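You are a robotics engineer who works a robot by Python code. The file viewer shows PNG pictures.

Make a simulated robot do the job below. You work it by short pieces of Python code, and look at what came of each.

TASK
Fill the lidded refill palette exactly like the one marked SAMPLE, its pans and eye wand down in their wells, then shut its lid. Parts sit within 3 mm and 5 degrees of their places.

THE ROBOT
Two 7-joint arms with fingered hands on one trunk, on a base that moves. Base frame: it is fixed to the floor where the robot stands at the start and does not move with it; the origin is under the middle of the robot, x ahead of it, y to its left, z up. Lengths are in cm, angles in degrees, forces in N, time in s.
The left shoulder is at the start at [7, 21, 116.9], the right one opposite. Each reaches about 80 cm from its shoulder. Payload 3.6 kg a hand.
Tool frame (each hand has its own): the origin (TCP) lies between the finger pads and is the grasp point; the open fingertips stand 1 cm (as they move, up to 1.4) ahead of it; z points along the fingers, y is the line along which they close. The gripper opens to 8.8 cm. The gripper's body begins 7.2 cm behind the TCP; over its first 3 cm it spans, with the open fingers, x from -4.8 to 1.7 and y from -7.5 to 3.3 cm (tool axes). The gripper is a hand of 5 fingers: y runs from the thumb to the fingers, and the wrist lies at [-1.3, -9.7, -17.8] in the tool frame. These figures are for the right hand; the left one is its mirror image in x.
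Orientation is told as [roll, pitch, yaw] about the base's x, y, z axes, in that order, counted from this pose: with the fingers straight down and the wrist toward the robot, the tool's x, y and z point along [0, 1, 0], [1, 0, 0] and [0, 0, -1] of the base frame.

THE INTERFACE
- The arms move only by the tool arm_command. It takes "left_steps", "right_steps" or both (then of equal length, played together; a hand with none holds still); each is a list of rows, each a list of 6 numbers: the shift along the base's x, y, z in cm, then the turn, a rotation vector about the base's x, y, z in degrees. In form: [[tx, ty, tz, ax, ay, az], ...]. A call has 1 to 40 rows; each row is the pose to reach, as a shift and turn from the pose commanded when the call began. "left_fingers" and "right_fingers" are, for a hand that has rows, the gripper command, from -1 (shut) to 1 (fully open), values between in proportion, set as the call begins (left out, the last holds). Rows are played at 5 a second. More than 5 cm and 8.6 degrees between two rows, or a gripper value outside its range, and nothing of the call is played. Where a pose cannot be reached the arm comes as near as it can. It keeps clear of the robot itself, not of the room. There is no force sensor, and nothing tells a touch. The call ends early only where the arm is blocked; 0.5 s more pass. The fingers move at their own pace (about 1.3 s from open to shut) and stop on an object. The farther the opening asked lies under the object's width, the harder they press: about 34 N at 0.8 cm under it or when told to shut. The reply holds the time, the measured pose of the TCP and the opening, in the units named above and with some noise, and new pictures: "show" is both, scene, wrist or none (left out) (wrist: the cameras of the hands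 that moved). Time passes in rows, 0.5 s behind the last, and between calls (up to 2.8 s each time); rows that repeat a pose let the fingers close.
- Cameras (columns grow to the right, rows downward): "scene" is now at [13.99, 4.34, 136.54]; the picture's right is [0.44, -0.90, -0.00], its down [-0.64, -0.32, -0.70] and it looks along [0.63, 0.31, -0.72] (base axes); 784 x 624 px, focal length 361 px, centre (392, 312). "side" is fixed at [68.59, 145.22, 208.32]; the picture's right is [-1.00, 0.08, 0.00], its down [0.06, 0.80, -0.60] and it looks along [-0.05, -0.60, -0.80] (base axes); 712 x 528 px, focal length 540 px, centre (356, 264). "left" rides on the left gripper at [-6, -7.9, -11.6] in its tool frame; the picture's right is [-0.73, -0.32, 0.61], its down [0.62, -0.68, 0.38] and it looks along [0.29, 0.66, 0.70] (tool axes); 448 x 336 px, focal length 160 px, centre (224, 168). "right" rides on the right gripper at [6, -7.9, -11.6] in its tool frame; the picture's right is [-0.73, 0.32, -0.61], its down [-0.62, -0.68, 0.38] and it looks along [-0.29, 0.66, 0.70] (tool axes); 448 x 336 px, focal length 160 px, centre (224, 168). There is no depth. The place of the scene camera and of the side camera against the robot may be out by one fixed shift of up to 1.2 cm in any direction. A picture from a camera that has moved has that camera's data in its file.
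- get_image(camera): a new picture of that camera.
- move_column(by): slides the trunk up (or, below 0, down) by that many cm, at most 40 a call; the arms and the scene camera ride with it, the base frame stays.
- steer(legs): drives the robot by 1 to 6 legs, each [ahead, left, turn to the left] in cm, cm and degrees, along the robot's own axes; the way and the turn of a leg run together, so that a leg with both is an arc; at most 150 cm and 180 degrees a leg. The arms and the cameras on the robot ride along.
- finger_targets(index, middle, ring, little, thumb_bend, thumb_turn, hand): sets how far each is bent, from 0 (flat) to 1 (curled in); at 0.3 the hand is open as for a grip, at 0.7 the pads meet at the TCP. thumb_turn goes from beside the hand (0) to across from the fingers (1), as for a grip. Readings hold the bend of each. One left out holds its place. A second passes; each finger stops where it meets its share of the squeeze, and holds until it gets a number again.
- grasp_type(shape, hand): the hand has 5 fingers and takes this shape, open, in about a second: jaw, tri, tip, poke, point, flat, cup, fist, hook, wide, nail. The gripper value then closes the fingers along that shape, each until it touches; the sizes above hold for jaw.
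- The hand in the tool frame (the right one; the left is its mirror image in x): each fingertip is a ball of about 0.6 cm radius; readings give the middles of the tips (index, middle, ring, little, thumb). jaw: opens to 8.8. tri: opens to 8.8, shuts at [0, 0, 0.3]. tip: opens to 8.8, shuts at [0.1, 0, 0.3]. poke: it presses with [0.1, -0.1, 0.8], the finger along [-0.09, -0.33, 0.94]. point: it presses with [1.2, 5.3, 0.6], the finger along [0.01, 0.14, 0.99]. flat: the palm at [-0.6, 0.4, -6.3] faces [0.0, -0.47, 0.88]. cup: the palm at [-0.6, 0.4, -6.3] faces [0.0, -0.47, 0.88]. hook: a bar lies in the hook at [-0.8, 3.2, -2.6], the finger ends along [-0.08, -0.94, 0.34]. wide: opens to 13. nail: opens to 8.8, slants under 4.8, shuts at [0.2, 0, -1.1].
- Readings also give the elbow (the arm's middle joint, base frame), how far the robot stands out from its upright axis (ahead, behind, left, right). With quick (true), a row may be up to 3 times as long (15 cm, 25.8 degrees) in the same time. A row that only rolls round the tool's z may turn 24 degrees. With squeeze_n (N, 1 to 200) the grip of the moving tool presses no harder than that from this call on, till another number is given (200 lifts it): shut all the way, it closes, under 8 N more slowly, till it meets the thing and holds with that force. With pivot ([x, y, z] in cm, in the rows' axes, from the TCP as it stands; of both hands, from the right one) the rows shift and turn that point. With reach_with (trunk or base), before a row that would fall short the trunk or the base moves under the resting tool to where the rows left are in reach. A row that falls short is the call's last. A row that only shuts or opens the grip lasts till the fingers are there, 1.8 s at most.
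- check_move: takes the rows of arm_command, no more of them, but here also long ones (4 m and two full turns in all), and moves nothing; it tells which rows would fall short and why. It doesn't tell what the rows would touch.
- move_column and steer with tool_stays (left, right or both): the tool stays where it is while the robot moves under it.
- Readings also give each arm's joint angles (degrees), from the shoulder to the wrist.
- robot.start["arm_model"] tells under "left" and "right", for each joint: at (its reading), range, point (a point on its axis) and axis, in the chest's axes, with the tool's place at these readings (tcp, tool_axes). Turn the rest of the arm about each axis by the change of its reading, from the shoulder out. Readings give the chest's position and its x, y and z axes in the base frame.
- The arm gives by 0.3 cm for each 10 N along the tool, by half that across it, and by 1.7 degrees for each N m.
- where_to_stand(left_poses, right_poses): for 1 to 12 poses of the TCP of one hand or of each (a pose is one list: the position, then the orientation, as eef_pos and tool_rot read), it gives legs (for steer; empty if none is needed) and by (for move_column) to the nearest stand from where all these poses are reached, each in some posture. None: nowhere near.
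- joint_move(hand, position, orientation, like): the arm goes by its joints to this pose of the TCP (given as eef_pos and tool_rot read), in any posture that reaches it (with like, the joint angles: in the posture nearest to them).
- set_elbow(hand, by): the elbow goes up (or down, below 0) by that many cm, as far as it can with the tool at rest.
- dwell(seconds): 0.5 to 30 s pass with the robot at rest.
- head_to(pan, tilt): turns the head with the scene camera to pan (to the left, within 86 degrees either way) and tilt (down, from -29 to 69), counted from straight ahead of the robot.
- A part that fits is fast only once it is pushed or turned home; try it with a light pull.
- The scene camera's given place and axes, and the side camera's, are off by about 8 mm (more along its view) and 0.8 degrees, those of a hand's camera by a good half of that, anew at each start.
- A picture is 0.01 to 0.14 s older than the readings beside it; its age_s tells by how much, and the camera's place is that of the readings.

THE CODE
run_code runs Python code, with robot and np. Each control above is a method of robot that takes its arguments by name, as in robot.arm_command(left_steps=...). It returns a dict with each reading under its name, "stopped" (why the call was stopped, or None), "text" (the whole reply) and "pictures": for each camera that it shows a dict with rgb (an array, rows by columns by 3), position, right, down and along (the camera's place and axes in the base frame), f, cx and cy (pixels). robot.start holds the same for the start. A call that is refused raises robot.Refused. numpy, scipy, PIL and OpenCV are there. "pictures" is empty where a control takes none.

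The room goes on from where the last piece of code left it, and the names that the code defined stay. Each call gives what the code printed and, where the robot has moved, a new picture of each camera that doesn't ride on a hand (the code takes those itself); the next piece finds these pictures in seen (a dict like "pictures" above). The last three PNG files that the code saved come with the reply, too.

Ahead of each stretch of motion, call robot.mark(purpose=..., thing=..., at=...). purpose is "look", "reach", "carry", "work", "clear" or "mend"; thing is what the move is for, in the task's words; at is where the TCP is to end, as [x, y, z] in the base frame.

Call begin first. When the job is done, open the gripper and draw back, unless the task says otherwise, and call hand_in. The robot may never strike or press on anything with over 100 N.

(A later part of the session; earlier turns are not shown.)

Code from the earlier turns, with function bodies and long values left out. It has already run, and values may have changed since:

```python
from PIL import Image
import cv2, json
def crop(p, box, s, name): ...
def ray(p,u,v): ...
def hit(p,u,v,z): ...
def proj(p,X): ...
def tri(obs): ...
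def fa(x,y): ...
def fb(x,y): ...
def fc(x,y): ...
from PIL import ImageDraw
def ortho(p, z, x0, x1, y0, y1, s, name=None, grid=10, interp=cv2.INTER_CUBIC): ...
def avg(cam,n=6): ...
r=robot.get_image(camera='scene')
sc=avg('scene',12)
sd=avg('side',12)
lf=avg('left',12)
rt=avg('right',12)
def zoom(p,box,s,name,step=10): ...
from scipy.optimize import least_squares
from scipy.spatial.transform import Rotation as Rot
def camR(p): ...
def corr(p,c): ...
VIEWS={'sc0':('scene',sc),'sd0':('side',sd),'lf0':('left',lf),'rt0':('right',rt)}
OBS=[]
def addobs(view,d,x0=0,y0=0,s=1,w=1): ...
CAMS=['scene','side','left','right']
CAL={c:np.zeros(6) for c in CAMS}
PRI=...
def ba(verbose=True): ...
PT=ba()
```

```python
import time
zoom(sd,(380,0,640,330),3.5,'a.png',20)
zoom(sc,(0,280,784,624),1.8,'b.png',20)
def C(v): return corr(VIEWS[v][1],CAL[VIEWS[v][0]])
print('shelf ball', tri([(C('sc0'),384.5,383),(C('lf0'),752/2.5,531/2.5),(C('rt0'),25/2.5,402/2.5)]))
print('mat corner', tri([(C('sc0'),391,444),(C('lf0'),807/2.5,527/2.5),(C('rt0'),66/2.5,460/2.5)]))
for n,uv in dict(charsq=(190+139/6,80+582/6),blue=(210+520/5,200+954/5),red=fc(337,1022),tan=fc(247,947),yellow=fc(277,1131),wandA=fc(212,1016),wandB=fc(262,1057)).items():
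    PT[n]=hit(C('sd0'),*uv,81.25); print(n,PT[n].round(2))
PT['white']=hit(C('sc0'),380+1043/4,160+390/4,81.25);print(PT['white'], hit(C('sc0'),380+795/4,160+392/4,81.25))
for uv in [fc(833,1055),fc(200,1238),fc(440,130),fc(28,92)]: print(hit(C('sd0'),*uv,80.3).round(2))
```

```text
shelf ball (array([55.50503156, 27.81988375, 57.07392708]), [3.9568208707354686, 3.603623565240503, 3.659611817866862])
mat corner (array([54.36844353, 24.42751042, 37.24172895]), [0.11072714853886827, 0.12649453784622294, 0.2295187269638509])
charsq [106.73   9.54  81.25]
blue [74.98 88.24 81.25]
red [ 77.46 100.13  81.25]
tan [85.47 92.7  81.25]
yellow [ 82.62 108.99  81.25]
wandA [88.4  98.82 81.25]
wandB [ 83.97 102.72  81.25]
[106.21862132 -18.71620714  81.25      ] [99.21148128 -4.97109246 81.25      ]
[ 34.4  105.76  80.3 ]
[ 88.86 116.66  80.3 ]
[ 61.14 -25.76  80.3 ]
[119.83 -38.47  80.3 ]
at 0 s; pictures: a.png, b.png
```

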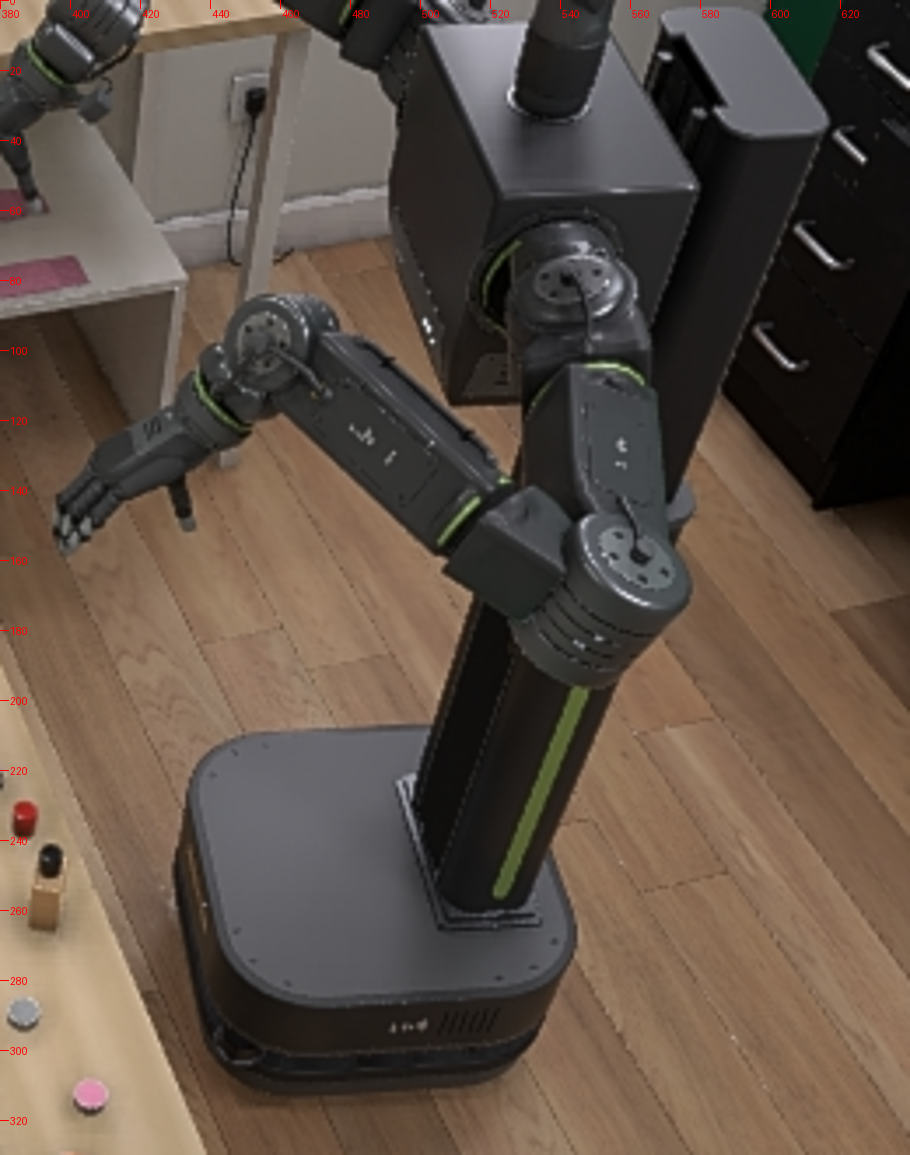

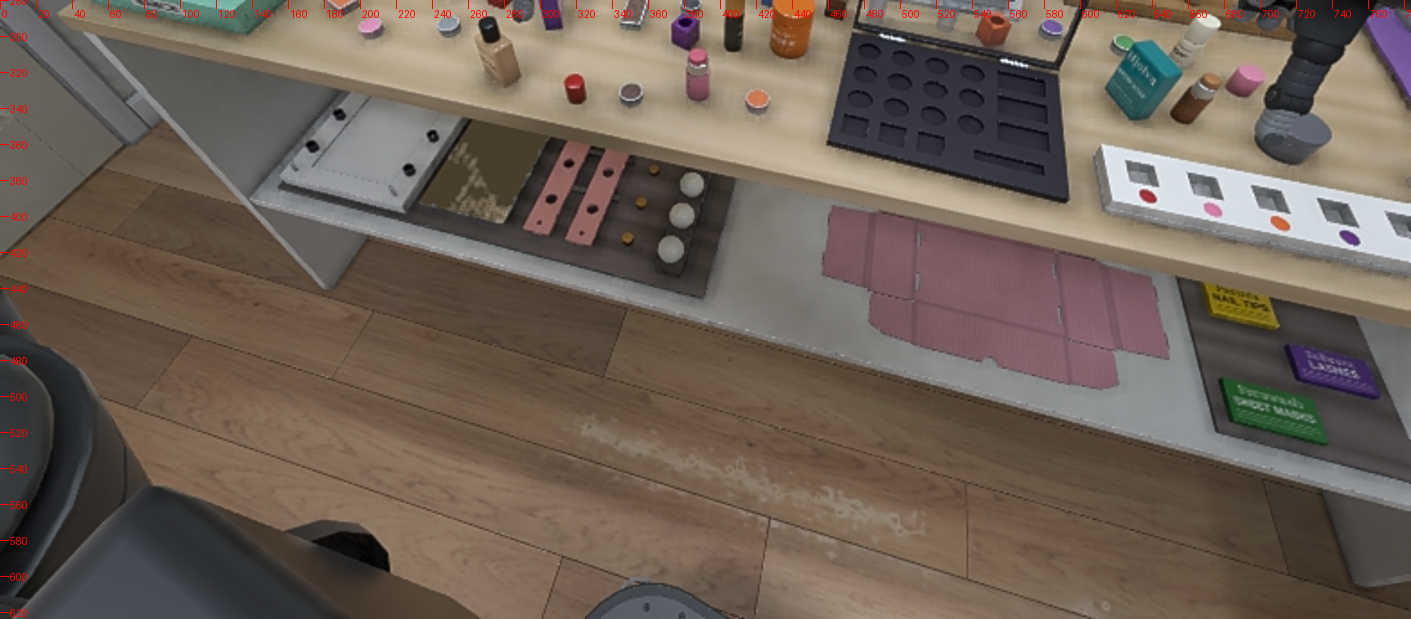

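```python
def sz(x,y): return 380+x/3.5,y/3.5
print(tri([(C('sc0'),647/1.8,280+607/1.8),(C('sd0'),*sz(237,930))]))
print(tri([(C('sc0'),681/1.8,280+616/1.8),(C('sd0'),*sz(237,930))]))
print(tri([(C('sc0'),647/1.8,280+607/1.8),(C('sd0'),*sz(253,960))]))
for z in (22,26,30):
    print(z,[hit(C('sd0'),*sz(*q),z).round(1) for q in [(237,930),(253,960),(237,752),(265,746),(527,968),(554,941),(441,928),(398,778)]])
# shelf front edge
for uv in [(255/1.8,280+205/1.8),(900/1.8,280+372/1.8),(1400/1.8,280+500/1.8)]:
    X=hit(C('sc0'),*uv,36.8); print(X.round(1), X[0]*.983+X[1]*.184)
for uv in [(330/1.8,280+290/1.8),(1358/1.8,280+586/1.8)]:
    X=hit(C('sc0'),*uv,0); print('foot',X.round(1), X[0]*.983+X[1]*.184)
# trunk: left face at y~ +12
for q in [(497,192),(697,186),(449,403),(428,28)]:
    o,d=ray(C('sd0'),*sz(*q)); print(q,[(o+d*(y-o[1])/d[1]).round(1) for y in (10,13,-13)])
AM=robot.start['arm_model']
def fk(side,q,full=False):
    m=AM[side];R=np.eye(3);t=np.zeros(3);pts=[];axs=[]
    for i in range(7):
        p=np.array(m['point'][i]);a=np.array(m['axis'][i]);a=a/np.linalg.norm(a)
        pts.append(R@p+t);axs.append(R@a)
        Ri=Rot.from_rotvec(a*np.radians(q[i]-m['at'][i])).as_matrix()
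        t=R@(p-Ri@p)+t;R=R@Ri
    P=R@np.array(m['tcp'])+t;T=R@np.array(m['tool_axes']).T
    return (P,T,np.array(pts),np.array(axs)) if full else (P,T)
for s in('left','right'):
    P,T,pts,axs=fk(s,AM[s]['at'],True)
    print(s,np.linalg.norm(pts[3]-pts[1]),np.linalg.norm(pts[5]-pts[3]),T.T@(pts[5]-P),T.T@(pts[6]-P),T.T@axs[6])
```

```text
(array([19.68379231, 14.35132681, 29.65614237]), [1.1702532852346275, 1.170253285234615])
(array([19.76576146, 10.8276769 , 25.48468534]), [0.1257857417546197, 0.12578574175463184])
(array([18.60391479, 15.21891301, 25.23776475]), [0.16102104488595195, 0.1610210448859485])
22 [array([18.7,  8.3, 22. ]), array([17.6, 13. , 22. ]), array([ 13.5, -20.9,  22. ]), array([  9.6, -21.8,  22. ]), array([-15.5,  16.5,  22. ]), array([-19.9,  12.7,  22. ]), array([-6.5,  9.8, 22. ]), array([ -6.8, -14.9,  22. ])]
26 [array([19.8, 11.3, 26. ]), array([18.7, 15.8, 26. ]), array([ 14.7, -17.4,  26. ]), array([ 10.9, -18.2,  26. ]), array([-13.7,  19.2,  26. ]), array([-18. ,  15.5,  26. ]), array([-4.9, 12.7, 26. ]), array([ -5.1, -11.5,  26. ])]
30 [array([20.9, 14.2, 30. ]), array([19.8, 18.7, 30. ]), array([ 15.9, -13.8,  30. ]), array([ 12.2, -14.6,  30. ]), array([-11.9,  22. ,  30. ]), array([-16.1,  18.4,  30. ]), array([-3.3, 15.6, 30. ]), array([-3.5, -8.1, 30. ])]
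[ 35.  101.3  36.8] 53.08138059788992
[56.8 -5.8 36.8] 54.789365381322575
[ 69.5 -67.1  36.8] 55.947053472826695
foot [ 35.4 104.6   0. ] 54.00647504647138
foot [ 72.6 -85.2   0. ] 55.66298105701297
(497, 192) [array([ 12.1,  10. , 122.6]), array([ 13.3,  13. , 124.5]), array([  2.3, -13. , 108. ])]
(697, 186) [array([ -4.5,  10. , 122.4]), array([ -2.8,  13. , 124.3]), array([-17. , -13. , 107.8])]
(449, 403) [array([ 11.2,  10. , 101.9]), array([ 12.4,  13. , 104.3]), array([  1.3, -13. ,  83.8])]
(428, 28) [array([ 20.8,  10. , 136.3]), array([ 21.8,  13. , 137.9]), array([ 12.5, -13. , 124.1])]
left 30.820903620757132 29.27661524151998 [  1.2642   -9.68255 -17.78605] [  1.260696  -6.379194 -13.393434] [ 3.71193252e-05 -6.01762740e-01 -7.98684200e-01]
right 30.815958528009478 29.27423611300558 [ -1.258557  -9.686009 -17.775989] [ -1.261291  -6.381777 -13.384037] [2.99012663e-06 6.01858399e-01 7.98611092e-01]
at 0 s; pictures: none, as the robot has not moved
```

```python
robot.mark(purpose='reach',thing='orange round pan',at=[59.0,20.3,81.5])
r=robot.grasp_type(shape='tip',hand='left')
r=robot.grasp_type(shape='tip',hand='right'); print(r['text'])
LAST=r
sd1=avg('side',8);sc1=avg('scene',8);lf1=avg('left',8);rt1=avg('right',8)
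a=zoom(sd1,(385,75,485,175),7,None);b=zoom(sd1,(340,0,440,75),7,None)
I=Image.new('RGB',(1400,700));I.paste(a,(0,0));I.paste(b,(700,0));I.save('a.png')
a=zoom(sc1,(200,140,360,310),4.5,None);b=zoom(sc1,(664,200,784,370),4.5,None)
I=Image.new('RGB',(1260,765));I.paste(a,(0,0));I.paste(b,(720,0));I.save('b.png')
a=zoom(lf1,(100,100,300,290),3.5,None);b=zoom(rt1,(148,100,348,290),3.5,None)
I=Image.new('RGB',(1400,665));I.paste(a,(0,0));I.paste(b,(700,0));I.save('c.png')
```

```text
time_s: 1.8
left_eef_pos: [43.25, 29.73, 106.71]
left_tool_rot: [-0.1, 0.0, 0.1]
left_width: 8.77
left_shape: tip
left_bend: [0.3, 0.93, 0.95, 0.96, 0.3, 0.97]
left_fingertips: [[0.01, 4.88, 0.2], [0.75, -0.32, -4.03], [2.06, -0.59, -4.69], [3.09, -0.72, -5.22], [-0.02, -5.01, 0.07]]
left_joint angles: [74.1, 82.5, -55.9, 133.1, 72.8, -80.8, 50.0]
left_elbow: [13.37, 51.18, 116.84]
right_eef_pos: [51.06, -12.36, 108.84]
right_tool_rot: [-0.1, 0.1, 0.1]
right_width: 8.78
right_shape: tip
right_bend: [0.31, 0.9, 0.92, 0.92, 0.33, 0.97]
right_fingertips: [[0.0, 4.87, 0.27], [-0.92, -0.25, -3.48], [-2.06, -0.74, -4.15], [-3.12, -0.84, -4.58], [0.02, -5.02, 0.12]]
right_joint angles: [110.2, 44.6, -94.8, 117.0, -108.4, 81.0, -105.6]
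right_elbow: [29.26, -40.23, 124.67]
trunk travel left (down, up): [-70.5, 23.5]
robot x, y, heading: [0.05, 0.07, 0.1]
stands out: [56.7, 26.7, 58.1, 46.8]
chest position: [0.32, 0.07, 116.75]
chest axes: [[1.0, 0.0, -0.0023], [0.0, 1.0, -0.0007], [0.0023, 0.0007, 1.0]]
head pan, tilt: [26.2, 45.6]
at 2 s; pictures: scene, side, a.png, b.png, c.png
```

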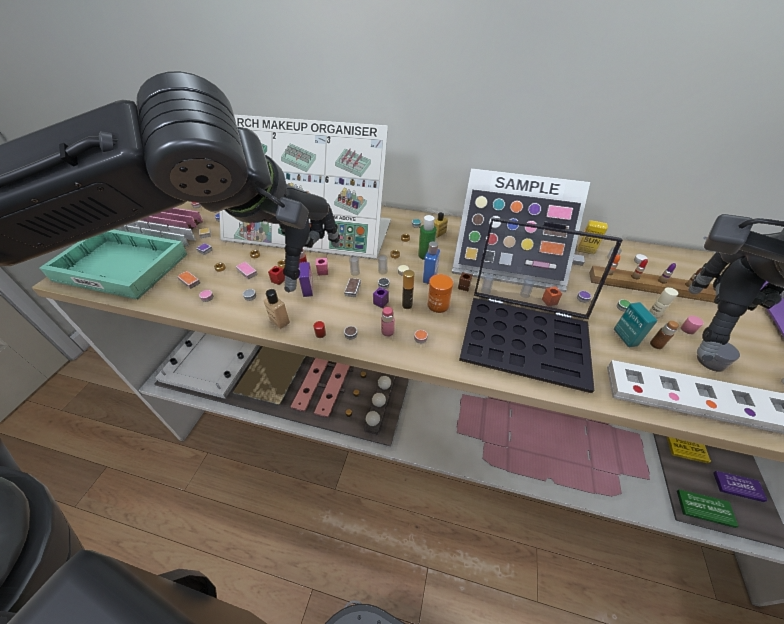

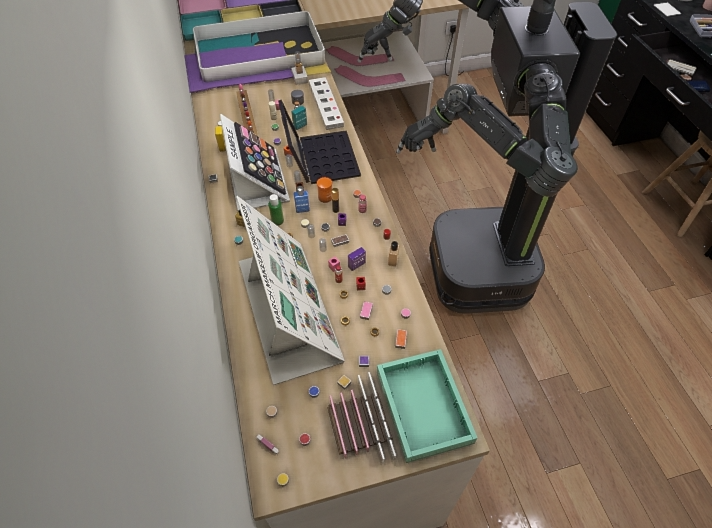

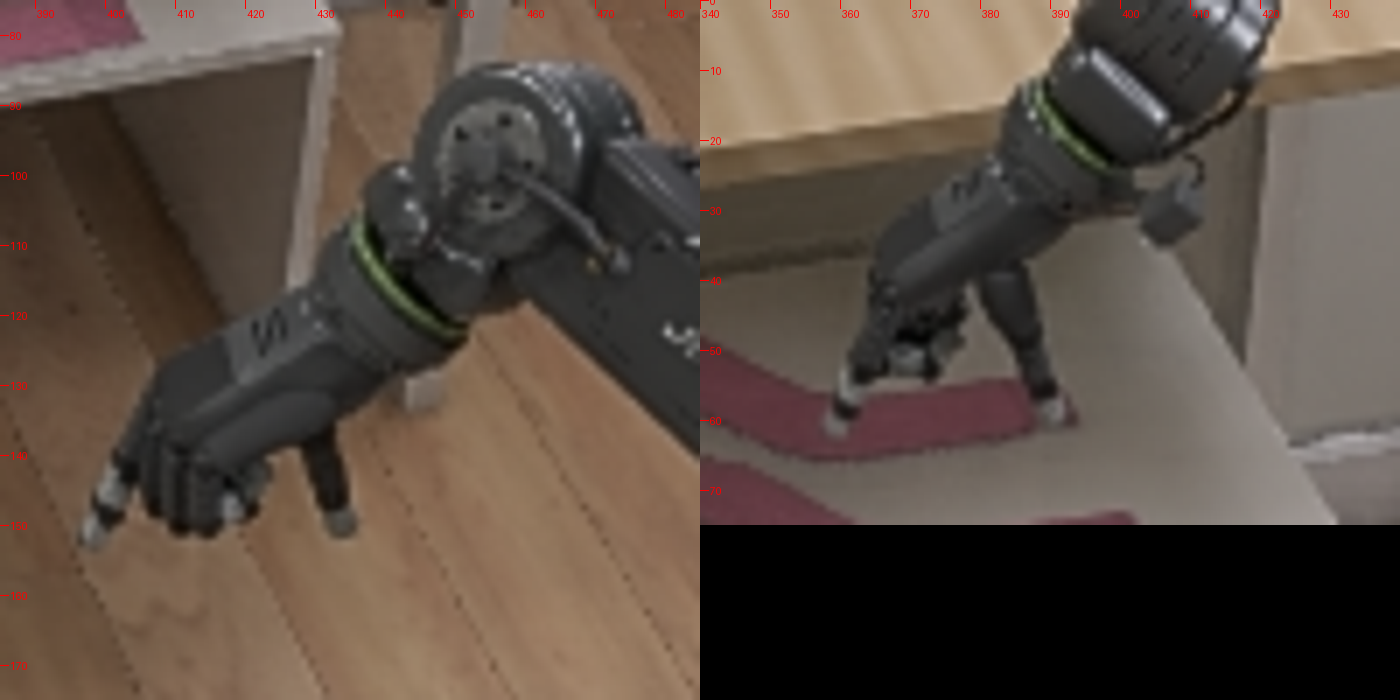

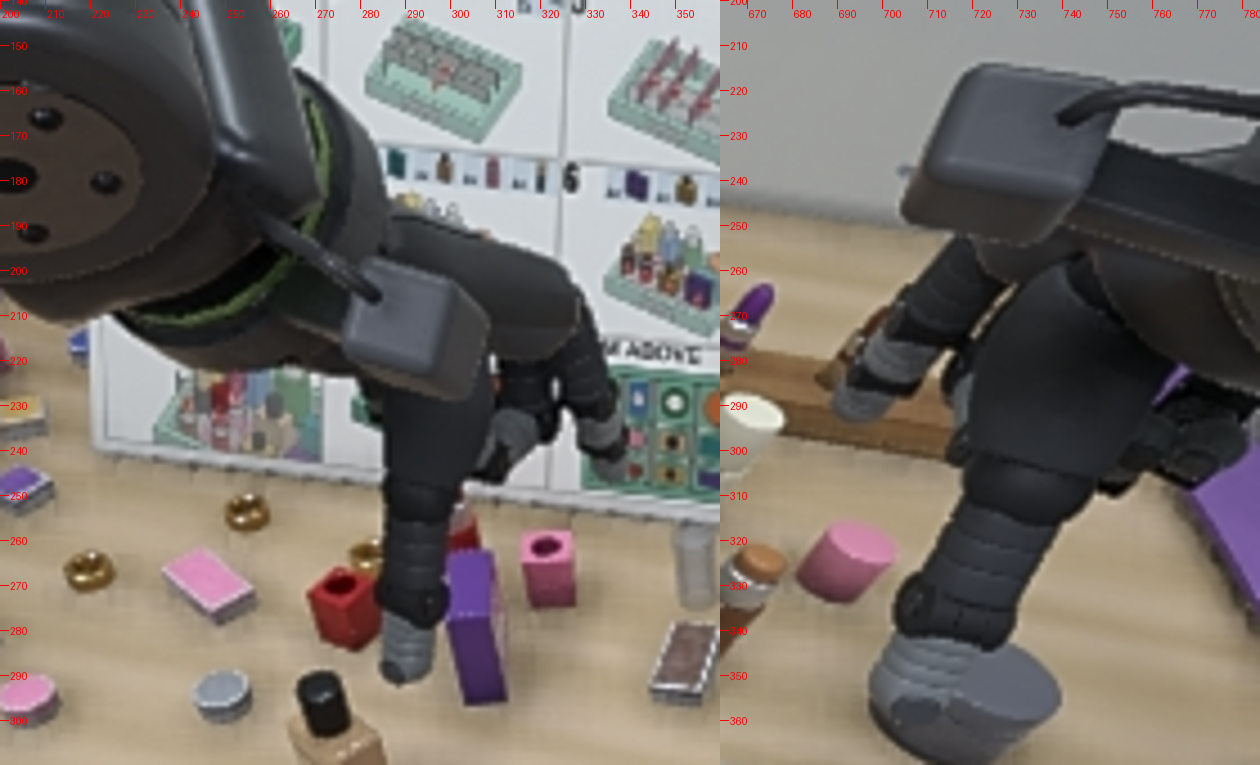

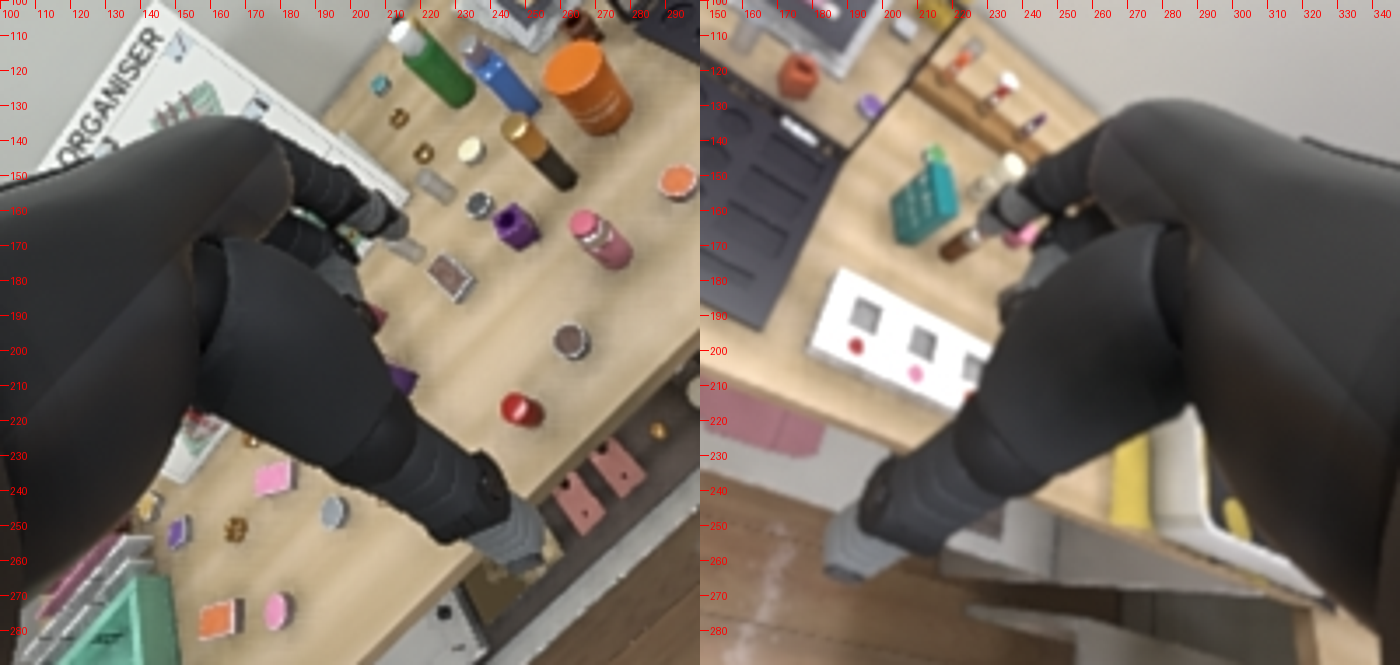

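```python
R0=np.array([[0,1,0],[1,0,0],[0,0,-1.]]).T
def toolR(rpy): return Rot.from_euler('xyz',rpy,degrees=True).as_matrix()@R0
def toolrpy(R): return Rot.from_matrix(R@R0.T).as_euler('xyz',degrees=True)
def pose(side,r=None):
    r=r or LAST
    return np.array(r[side+'_eef_pos'],float),toolR(r[side+'_tool_rot'])
def onplane(p,u,v,P,R,ax,val):
    o,d=ray(p,u,v);o=R.T@(o-P);d=R.T@d
    return o+d*(val-o[ax])/d[ax]
P,R=pose('right');s1=corr(sd1,CAL['side'])
for n,(x,y,xt) in dict(itip=(838,425,0),dip=(846,405,.1),pip=(862,360,.3),mcp=(885,295,.7),ttip=(1052,410,0),tip_=(1040,385,0),tmcp=(1020,325,0),tbase=(1000,265,0),cam=(1170,210,6.3),curlP=(868,368,-.9),curlD=(930,368,-.9),back1=(875,240,-1),back2=(985,165,-1.3),fl1=(1012,95,-1.3),fl2=(1130,190,-1.3)).items():
    print(n,onplane(s1,340+(x-700)/7,y/7,P,R,0,xt).round(2))
P,R=pose('left')
for n,(x,y,xt) in dict(itip=(92,538,0),pip=(122,470,-.3),ttip=(342,523,0),lpip=(203,525,3.9),lmcp=(200,455,3.9),rpip=(178,525,2.4),mpip=(152,510,.9),mmcp=(160,410,.9),j6=(487,163,5),fl1=(335,235,1.3),fl2=(462,340,1.3)).items():
    print(n,onplane(s1,385+x/7,75+y/7,P,R,0,xt).round(2))
# hand cameras in the tool frame
for s,p in(('left',lf1),('right',rt1)):
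    P,R=pose(s);print(s,R.T@(p['position']-P),(R.T@camR(p)).T.round(4))
    print(proj(p,[P+R@np.array(t) for t in LAST[s+'_fingertips']]).round(1))
```

```text
itip [0.   5.   0.35]
dip [ 0.1   4.65 -0.72]
pip [ 0.3   3.96 -3.07]
mcp [ 0.7   3.01 -6.45]
ttip [ 0.   -4.93  0.02]
tip_ [ 0.   -4.31 -1.28]
tmcp [ 0.   -3.24 -4.31]
tbase [ 0.   -2.2  -7.26]
cam [  6.3   -8.56 -13.17]
curlP [-0.9   3.57 -1.92]
curlD [-0.9   0.71 -1.8 ]
back1 [-1.    3.34 -8.1 ]
back2 [ -1.3   -1.5  -11.24]
fl1 [ -1.3   -2.56 -14.37]
fl2 [-1.3  -8.04 -9.83]
itip [0.   5.21 0.31]
pip [-0.3   4.19 -2.86]
ttip [ 0.   -4.89  0.14]
lpip [ 3.9   1.62 -3.54]
lmcp [ 3.9   2.05 -7.02]
rpip [ 2.4   2.28 -2.28]
mpip [ 0.9   3.07 -1.79]
mmcp [ 0.9   3.16 -6.77]
j6 [  5.    -6.72 -20.47]
fl1 [  1.3   -2.61 -14.87]
fl2 [ 1.3  -8.07 -9.8 ]
left [ -5.92699821  -7.77032052 -11.76967337] [[-0.7247 -0.3259  0.6072]
 [ 0.6257 -0.6804  0.3816]
 [ 0.2887  0.6564  0.697 ]]
[[213.9 165.2]
 [190.3 195.1]
 [172.6 205.8]
 [157.9 213.5]
 [251.4 254.4]]
right [  5.87346112  -7.90002907 -11.6364984 ] [[-0.7274  0.3223 -0.6058]
 [-0.6219 -0.6828  0.3835]
 [-0.29    0.6557  0.6971]]
[[234.3 163.6]
 [255.2 195. ]
 [270.6 206.3]
 [284.  213.9]
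 [197.6 252.2]]
at 2 s; pictures: none, as the robot has not moved
```

```python
TH=np.radians(11.4); RT=Rot.from_euler('z',TH).as_matrix()   # table frame -> base
def toT(X): return np.array(X,float)@RT
def frT(X): return np.array(X,float)@RT.T
for k,v in PT.items():
    if not k.startswith('s_'): print(k,toT(v).round(1),end='; ')
def Rz(a): return Rot.from_euler('z',a,degrees=True).as_matrix()
def handR(side,yaw,tilt=0,pitch=0):
    # yaw in the table frame; tilt about the pinch axis, + leans the hand to its index (camera) side; pitch + leans the wrist back
    sg=1 if side=='right' else -1
    return RT@Rz(yaw)@R0@Rot.from_euler('x',-pitch,degrees=True).as_matrix()@Rot.from_euler('y',-sg*tilt,degrees=True).as_matrix()
print(); print(handR('right',-11.4,20)@np.array([0,0,-1]),handR('left',-11.4,20)@np.array([0,0,-1]),handR('left',-11.4,0,20)@np.array([0,0,-1]))
def _rod(a,t):
    K=np.array([[0,-a[2],a[1]],[a[2],0,-a[0]],[-a[1],a[0],0]]);return np.eye(3)+np.sin(t)*K+(1-np.cos(t))*K@K
_AM={s:(np.array(AM[s]['point']),np.array([np.array(a)/np.linalg.norm(a) for a in AM[s]['axis']]),np.array(AM[s]['at']),np.array(AM[s]['tcp']),np.array(AM[s]['tool_axes']).T,np.array(AM[s]['range'])) for s in AM}
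def fk(side,q):
    p,a,at,tcp,T0,_=_AM[side];R=np.eye(3);t=np.zeros(3);pts=np.zeros((7,3));axs=np.zeros((7,3))
    for i in range(7):
        pts[i]=R@p[i]+t;axs[i]=R@a[i]
        Ri=_rod(a[i],np.radians(q[i]-at[i]));t=R@(p[i]-Ri@p[i])+t;R=R@Ri
    return R@tcp+t,R@T0,pts,axs
def ik(side,P,R,q0,chest,it=40,null=0.3):
    cp,cR=chest;P=cR.T@(P-cp);R=cR.T@R;q=np.array(q0,float);rg=_AM[side][5];mid=rg.mean(1);hw=(rg[:,1]-rg[:,0])/2
    for k in range(it):
        p,T,pts,axs=fk(side,q)
        e=np.r_[(P-p)/30,Rot.from_matrix(R@T.T).as_rotvec()]
        J=np.vstack([np.cross(axs,p-pts).T/30,axs.T])
        x=(q-mid)/hw; w=1/(1+20*np.abs(x)**12)
        Jp=(w[:,None]*J.T)@np.linalg.inv((J*w)@J.T+1e-4*np.eye(6))
        g=-(0.1*x+x**7)*(null if k<it-5 else 0)
        dq=Jp@e+(np.eye(7)-Jp@J)@g
        dq*=min(1,0.3/np.abs(dq).max())
        q=np.clip(q+np.degrees(dq),rg[:,0],rg[:,1])
    p,T,pts,axs=fk(side,q)
    err=np.linalg.norm(P-p)+np.degrees(np.linalg.norm(Rot.from_matrix(R@T.T).as_rotvec()))/3
    return q,err,np.minimum(q-rg[:,0],rg[:,1]-q).min(),pts@cR.T+cp,axs@cR.T
def chestT(d,l,h,z): return frT([d,l,0])+np.array([0,0,z]), RT@Rz(h)
QL=np.array(LAST['left_joint angles']);QR=np.array(LAST['right_joint angles'])
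for st in [(30,-8,0,117),(30,-8,0,127),(36,-8,0,127),(36,-8,0,135)]:
    ch=chestT(*st);print(st)
    for side,q0,tl in(('left',QL,[(72,-4,45),(72,-12,45),(72,-12,0),(64,-16,-45),(60,-18,0),(72,-20,20),(61.9,8.2,0),(81,16,0),(102,17.5,0),(65,63,0),(71,52,60)]),('right',QR,[(72,-16,-45),(72,-4,-45),(64,-4,45),(82.4,-24.3,80),(81.7,-32.4,0),(100.4,-39.4,0),(96.2,-24.5,45)])):
        out=[]
        for d,l,y in tl:
            q,e,m,pts,_=ik(side,frT([d,l,81.5]),handR(side,y),q0,ch)
            out.append(f'({d},{l},{y}):{"OK" if e<.2 else "--"}{m:.0f}')
        print(' ',side,' '.join(out))
```

```text
brown [59.4 21.8 81.3]; char_r [75.4 19.5 81.3]; cream [81.2 16.3 81.3]; gold [83.  71.2 81.3]; green [ 81.7 -32.4  81.2]; grey [64.1 47.  81.2]; lTL [80.8 -1.1 97.5]; lTR [ 79.6 -24.5  97.7]; mBL [81.4 65.5 80.8]; mBR [84.3 23.7 80.7]; mTR [ 99.3  24.8 106.6]; orange [61.9  8.2 81.3]; pBL [75.4 -1.  81. ]; pBR [ 74.6 -24.2  81. ]; pFL [58.3  0.  81. ]; pFR [ 57.3 -23.3  81. ]; pink [61.4 56.  81.3]; purple [ 82.4 -24.3  81.2]; rbrown [72.3 25.9 81.3]; rorange [65.2 63.3 81.3]; rpink [71.6 52.2 81.4]; sBL [83.8  5.  80.7]; sTL [99.6  5.  98.8]; sTR [ 99.5 -21.   98.8]; silver [ 95.6 -24.2  81.7]; sqpurple [76.6 67.  81.3]; teal [102.1  17.5  81.2]; charsq [106.5 -11.7  81.3]; blue [90.9 71.7 81.3]; red [95.7 82.8 81.3]; tan [102.1  74.   81.3]; yellow [102.5  90.5  81.3]; wandA [106.2  79.4  81.3]; wandB [102.6  84.1  81.3]; white [100.4 -39.3  81.3]; 
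[8.96083583e-19 3.42020143e-01 9.39692621e-01] [-8.96083583e-19 -3.42020143e-01  9.39692621e-01] [-3.42020143e-01 -8.96083583e-19  9.39692621e-01]
(30, -8, 0, 117)
  left (72,-4,45):OK4 (72,-12,45):OK0 (72,-12,0):OK9 (64,-16,-45):OK15 (60,-18,0):OK0 (72,-20,20):OK0 (61.9,8.2,0):--0 (81,16,0):OK21 (102,17.5,0):OK34 (65,63,0):OK27 (71,52,60):OK30
  right (72,-16,-45):OK5 (72,-4,-45):OK0 (64,-4,45):OK7 (82.4,-24.3,80):--0 (81.7,-32.4,0):OK17 (100.4,-39.4,0):OK10 (96.2,-24.5,45):--0
(30, -8, 0, 127)
  left (72,-4,45):OK2 (72,-12,45):OK5 (72,-12,0):OK8 (64,-16,-45):OK20 (60,-18,0):OK2 (72,-20,20):OK4 (61.9,8.2,0):OK15 (81,16,0):OK30 (102,17.5,0):--6 (65,63,0):--6 (71,52,60):OK38
  right (72,-16,-45):OK4 (72,-4,-45):OK0 (64,-4,45):--0 (82.4,-24.3,80):--0 (81.7,-32.4,0):OK5 (100.4,-39.4,0):--8 (96.2,-24.5,45):--0
(36, -8, 0, 127)
  left (72,-4,45):OK0 (72,-12,45):OK3 (72,-12,0):OK4 (64,-16,-45):OK14 (60,-18,0):--0 (72,-20,20):--0 (61.9,8.2,0):OK12 (81,16,0):OK28 (102,17.5,0):OK42 (65,63,0):OK23 (71,52,60):OK41
  right (72,-16,-45):OK0 (72,-4,-45):OK0 (64,-4,45):--0 (82.4,-24.3,80):--0 (81.7,-32.4,0):--0 (100.4,-39.4,0):OK33 (96.2,-24.5,45):--0
(36, -8, 0, 135)
  left (72,-4,45):OK0 (72,-12,45):OK0 (72,-12,0):OK5 (64,-16,-45):OK29 (60,-18,0):--0 (72,-20,20):OK2 (61.9,8.2,0):OK24 (81,16,0):OK38 (102,17.5,0):--14 (65,63,0):--3 (71,52,60):OK46
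  right (72,-16,-45):OK2 (72,-4,-45):OK0 (64,-4,45):--0 (82.4,-24.3,80):OK0 (81.7,-32.4,0):--0 (100.4,-39.4,0):--0 (96.2,-24.5,45):OK2
at 2 s; pictures: none, as the robot has not moved
```

```python
def _ang(a,u,v):
    u=u-(u@a)[...,None]*a; v=v-(v@a)[...,None]*a
    return np.arctan2(np.cross(u,v)@a,(u*v).sum(-1))
def _rv(a,t): return Rot.from_rotvec(np.atleast_1d(t)[:,None]*a).as_matrix()
def decomp(M,a1,a2,a3,sgn):
    # M = R(a1,t1) R(a2,t2) R(a3,t3)
    v=M@a3; c=a1@a2
    al=(c*(a2@a3)-v@a1)/(c*c-1); be=(c*(v@a1)-a2@a3)/(c*c-1); n=np.cross(a1,a2)
    g2=(1-al**2-be**2-2*al*be*c)/(n@n); z=al[:,None]*a1+be[:,None]*a2+sgn*np.sqrt(np.maximum(g2,0))[:,None]*n
    t2=_ang(a2,np.broadcast_to(a3,z.shape),z); t1=_ang(a1,z,v)
    N=np.swapaxes(_rv(a1,t1)@_rv(a2,t2),1,2)@M
    u=np.cross(a3,a2);u/=np.linalg.norm(u)
    t3=_ang(a3,np.broadcast_to(u,z.shape),N@u)
    return np.stack([t1,t2,t3],1)
PSI=np.radians(np.arange(-180,180,3.))
_Q4={}
for s in AM:
    p,a,at,tcp,T0,rg=_AM[s];q4=np.linspace(2,144,300);W=(_rv(a[3],np.radians(q4-at[3]))@(p[5]-p[3]))+p[3]
    L=np.linalg.norm(W-p[1],axis=1);i=L.argmax();_Q4[s]=(L[i:][::-1],q4[i:][::-1]);print(s,L.min(),L.max(),q4[i])
def ikall(side,P,R,chest):
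    p,a,at,tcp,T0,rg=_AM[side];cp,cR=chest;P=cR.T@(P-cp);R=cR.T@R
    Rt=R@T0.T;W=P+Rt@(p[5]-tcp);v=W-p[1];L=np.linalg.norm(v);Ls,qs=_Q4[side]
    if L>Ls[-1] or L<Ls[0]: return np.zeros((0,7)),np.zeros(0)
    q4=np.interp(L,Ls,qs);R4=_rod(a[3],np.radians(q4-at[3]));w0=R4@(p[5]-p[3])+p[3]-p[1]
    u=v/L;w0/=np.linalg.norm(w0);ax=np.cross(w0,u);Rm=_rod(ax/np.linalg.norm(ax),np.arctan2(np.linalg.norm(ax),w0@u))
    Rs=_rv(u,PSI)@Rm;M=np.swapaxes(Rs@R4,1,2)@Rt;out=[]
    for s1 in(1,-1):
        A=decomp(Rs,a[0],a[1],a[2],s1)
        for s2 in(1,-1):
            B=decomp(M,a[4],a[5],a[6],s2)
            q=np.degrees(np.c_[A,np.zeros(len(A)),B])+at;q[:,3]=q4;out.append(q)
    q=np.vstack(out);q=(q+180)%360-180
    m=np.minimum(q-rg[:,0],rg[:,1]-q).min(1)
    return q[m>0],m[m>0]
def best(side,P,R,chest,br=None):
    q,m=ikall(side,P,R,chest)
    if br is not None and len(q): k=np.sign(q[:,5])==br;q,m=q[k],m[k]
    if not len(q): return None,-1
    i=m.argmax();return q[i],m[i]
ch=chestT(30,-8,0,127);q,m=best('left',frT([72,-4,81.5]),handR('left',45),ch);print(q.round(0),m,toT(ch[1]@fk('left',q)[0]+ch[0]))
for st in [(26,-10,0,112),(26,-10,0,120),(32,-10,0,112),(32,-10,0,120),(32,-10,0,128),(38,-10,0,120)]:
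    ch=chestT(*st);print(st)
    for side,q0,tl in(('left',QL,[(72,-4,45),(72,-12,45),(72,-12,0),(64,-16,-45),(60,-18,0),(72,-20,20),(61.9,8.2,0),(81,16,0),(102,17.5,0),(65,63,0),(71,52,60)]),('right',QR,[(72,-16,-45),(72,-4,-45),(64,-4,45),(82.4,-24.3,80),(81.7,-32.4,0),(100.4,-39.4,0),(96.2,-24.5,45)])):
        print(' ',side,' '.join(f'({d},{l},{y}):'+'/'.join(f'{best(side,frT([d,l,81.5]),handR(side,y),ch,b)[1]:.0f}' for b in(-1,1)) for d,l,y in tl))
```

```text
left 24.064148794204346 60.09749634535906 11.023411371237458
right 24.0575713935524 60.090175610351864 11.023411371237458
[  84.   -5. -141.   93.   60.  -74.  161.] 5.87232713357065 [71.99456914 -3.98994509 81.4979669 ]
(26, -10, 0, 112)
  left (72,-4,45):9/9 (72,-12,45):9/9 (72,-12,0):17/17 (64,-16,-45):22/20 (60,-18,0):8/8 (72,-20,20):8/8 (61.9,8.2,0):-1/-1 (81,16,0):33/30 (102,17.5,0):-1/-1 (65,63,0):26/28 (71,52,60):31/31
  right (72,-16,-45):9/9 (72,-4,-45):5/5 (64,-4,45):22/20 (82.4,-24.3,80):35/35 (81.7,-32.4,0):31/29 (100.4,-39.4,0):-1/-1 (96.2,-24.5,45):32/32
(26, -10, 0, 120)
  left (72,-4,45):8/8 (72,-12,45):8/8 (72,-12,0):16/16 (64,-16,-45):28/8 (60,-18,0):6/6 (72,-20,20):8/8 (61.9,8.2,0):9/-1 (81,16,0):38/19 (102,17.5,0):-1/-1 (65,63,0):-1/-1 (71,52,60):37/32
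  right (72,-16,-45):7/7 (72,-4,-45):5/5 (64,-4,45):28/9 (82.4,-24.3,80):37/38 (81.7,-32.4,0):35/18 (100.4,-39.4,0):-1/-1 (96.2,-24.5,45):-1/-1
(32, -10, 0, 112)
  left (72,-4,45):8/9 (72,-12,45):8/8 (72,-12,0):14/14 (64,-16,-45):13/13 (60,-18,0):2/2 (72,-20,20):6/6 (61.9,8.2,0):-1/-1 (81,16,0):25/22 (102,17.5,0):42/27 (65,63,0):29/35 (71,52,60):40/36
  right (72,-16,-45):7/9 (72,-4,-45):4/4 (64,-4,45):13/13 (82.4,-24.3,80):39/39 (81.7,-32.4,0):26/22 (100.4,-39.4,0):42/29 (96.2,-24.5,45):44/19
(32, -10, 0, 120)
  left (72,-4,45):5/5 (72,-12,45):6/6 (72,-12,0):11/11 (64,-16,-45):20/2 (60,-18,0):6/6 (72,-20,20):5/5 (61.9,8.2,0):2/-1 (81,16,0):34/11 (102,17.5,0):40/20 (65,63,0):24/24 (71,52,60):37/25
  right (72,-16,-45):5/6 (72,-4,-45):3/3 (64,-4,45):20/2 (82.4,-24.3,80):43/43 (81.7,-32.4,0):31/10 (100.4,-39.4,0):47/26 (96.2,-24.5,45):48/27
(32, -10, 0, 128)
  left (72,-4,45):5/5 (72,-12,45):5/5 (72,-12,0):14/14 (64,-16,-45):25/-1 (60,-18,0):13/13 (72,-20,20):5/5 (61.9,8.2,0):17/-1 (81,16,0):40/3 (102,17.5,0):-1/-1 (65,63,0):-1/-1 (71,52,60):47/17
  right (72,-16,-45):4/4 (72,-4,-45):2/2 (64,-4,45):25/-1 (82.4,-24.3,80):45/46 (81.7,-32.4,0):36/1 (100.4,-39.4,0):-1/-1 (96.2,-24.5,45):31/31
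(38, -10, 0, 120)
  left (72,-4,45):-1/4 (72,-12,45):-1/3 (72,-12,0):6/6 (64,-16,-45):12/-1 (60,-18,0):10/10 (72,-20,20):0/0 (61.9,8.2,0):-1/-1 (81,16,0):22/5 (102,17.5,0):45/39 (65,63,0):29/35 (71,52,60):46/18
  right (72,-16,-45):-1/4 (72,-4,-45):-1/-1 (64,-4,45):12/-1 (82.4,-24.3,80):43/37 (81.7,-32.4,0):23/2 (100.4,-39.4,0):46/37 (96.2,-24.5,45):49/16
at 2 s; pictures: none, as the robot has not moved
```

```python
def leg_to(d,l,h):
    x,y,a=LAST['robot x, y, heading'];g=frT([d,l,0])[:2]-[x,y];th=np.degrees(TH)+h-a
    v=(Rz(-(a+th/2))[:2,:2]@g)/np.sinc(np.radians(th/2)/np.pi)
    return [float(v[0]),float(v[1]),float(th)]
robot.mark(purpose='reach',thing='orange round pan',at=[59.0,20.3,81.5])
lg=leg_to(31,-10,0);print(lg)
LAST=robot.steer(legs=[lg]);print(LAST['stopped'],LAST['robot x, y, heading'])
LAST=robot.head_to(pan=8,tilt=58);print(LAST['text'])
VIEWS['sc2']=('scene',avg('scene',10));VIEWS['lf2']=('left',avg('left',10));VIEWS['rt2']=('right',avg('right',10));VIEWS['sd2']=('side',avg('side',10))
zoom(VIEWS['sc2'][1],(0,60,784,500),2,'a.png',20)
zoom(VIEWS['lf2'][1],(0,0,448,336),3,'b.png',20)
zoom(VIEWS['rt2'][1],(0,0,448,336),3,'c.png',20)
for s,p in(('left',VIEWS['lf2'][1]),('right',VIEWS['rt2'][1])):
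    P,R=pose(s);print(s,R.T@(p['position']-P))
```

```text
[31.828709259532324, -6.975364221645662, 11.3]
None [32.23, -3.99, 11.7]
time_s: 5.8
left_eef_pos: [68.29, 34.08, 106.67]
left_tool_rot: [-0.1, 0.1, 11.7]
left_width: 8.77
left_shape: tip
left_bend: [0.3, 0.93, 0.95, 0.96, 0.3, 0.97]
left_fingertips: [[0.01, 4.88, 0.2], [0.75, -0.32, -4.03], [2.06, -0.59, -4.69], [3.09, -0.72, -5.22], [-0.02, -5.01, 0.07]]
left_joint angles: [74.1, 82.5, -55.9, 133.1, 72.8, -80.8, 50.0]
left_elbow: [34.88, 48.79, 116.75]
right_eef_pos: [84.37, -5.6, 108.8]
right_tool_rot: [-0.1, 0.1, 11.7]
right_width: 8.78
right_shape: tip
right_bend: [0.31, 0.93, 0.95, 0.96, 0.3, 0.97]
right_fingertips: [[0.0, 4.87, 0.27], [-0.87, -0.27, -3.9], [-2.15, -0.65, -4.56], [-3.07, -0.7, -5.23], [0.02, -5.02, 0.12]]
right_joint angles: [110.2, 44.6, -94.8, 117.0, -108.4, 81.0, -105.6]
right_elbow: [69.16, -37.5, 124.85]
trunk travel left (down, up): [-70.5, 23.5]
robot x, y, heading: [32.23, -3.99, 11.7]
stands out: [56.7, 26.7, 58.1, 46.8]
chest position: [32.15, -3.64, 116.88]
chest axes: [[0.9793, 0.2023, -0.0024], [-0.2023, 0.9793, -0.0007], [0.0022, 0.0011, 1.0]]
head pan, tilt: [8.0, 58.0]
left [ -5.91571282  -7.84877375 -11.83601252]
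right [  5.85535077  -7.78002141 -11.63667625]
at 6 s; pictures: scene, side, a.png, b.png, c.png
```

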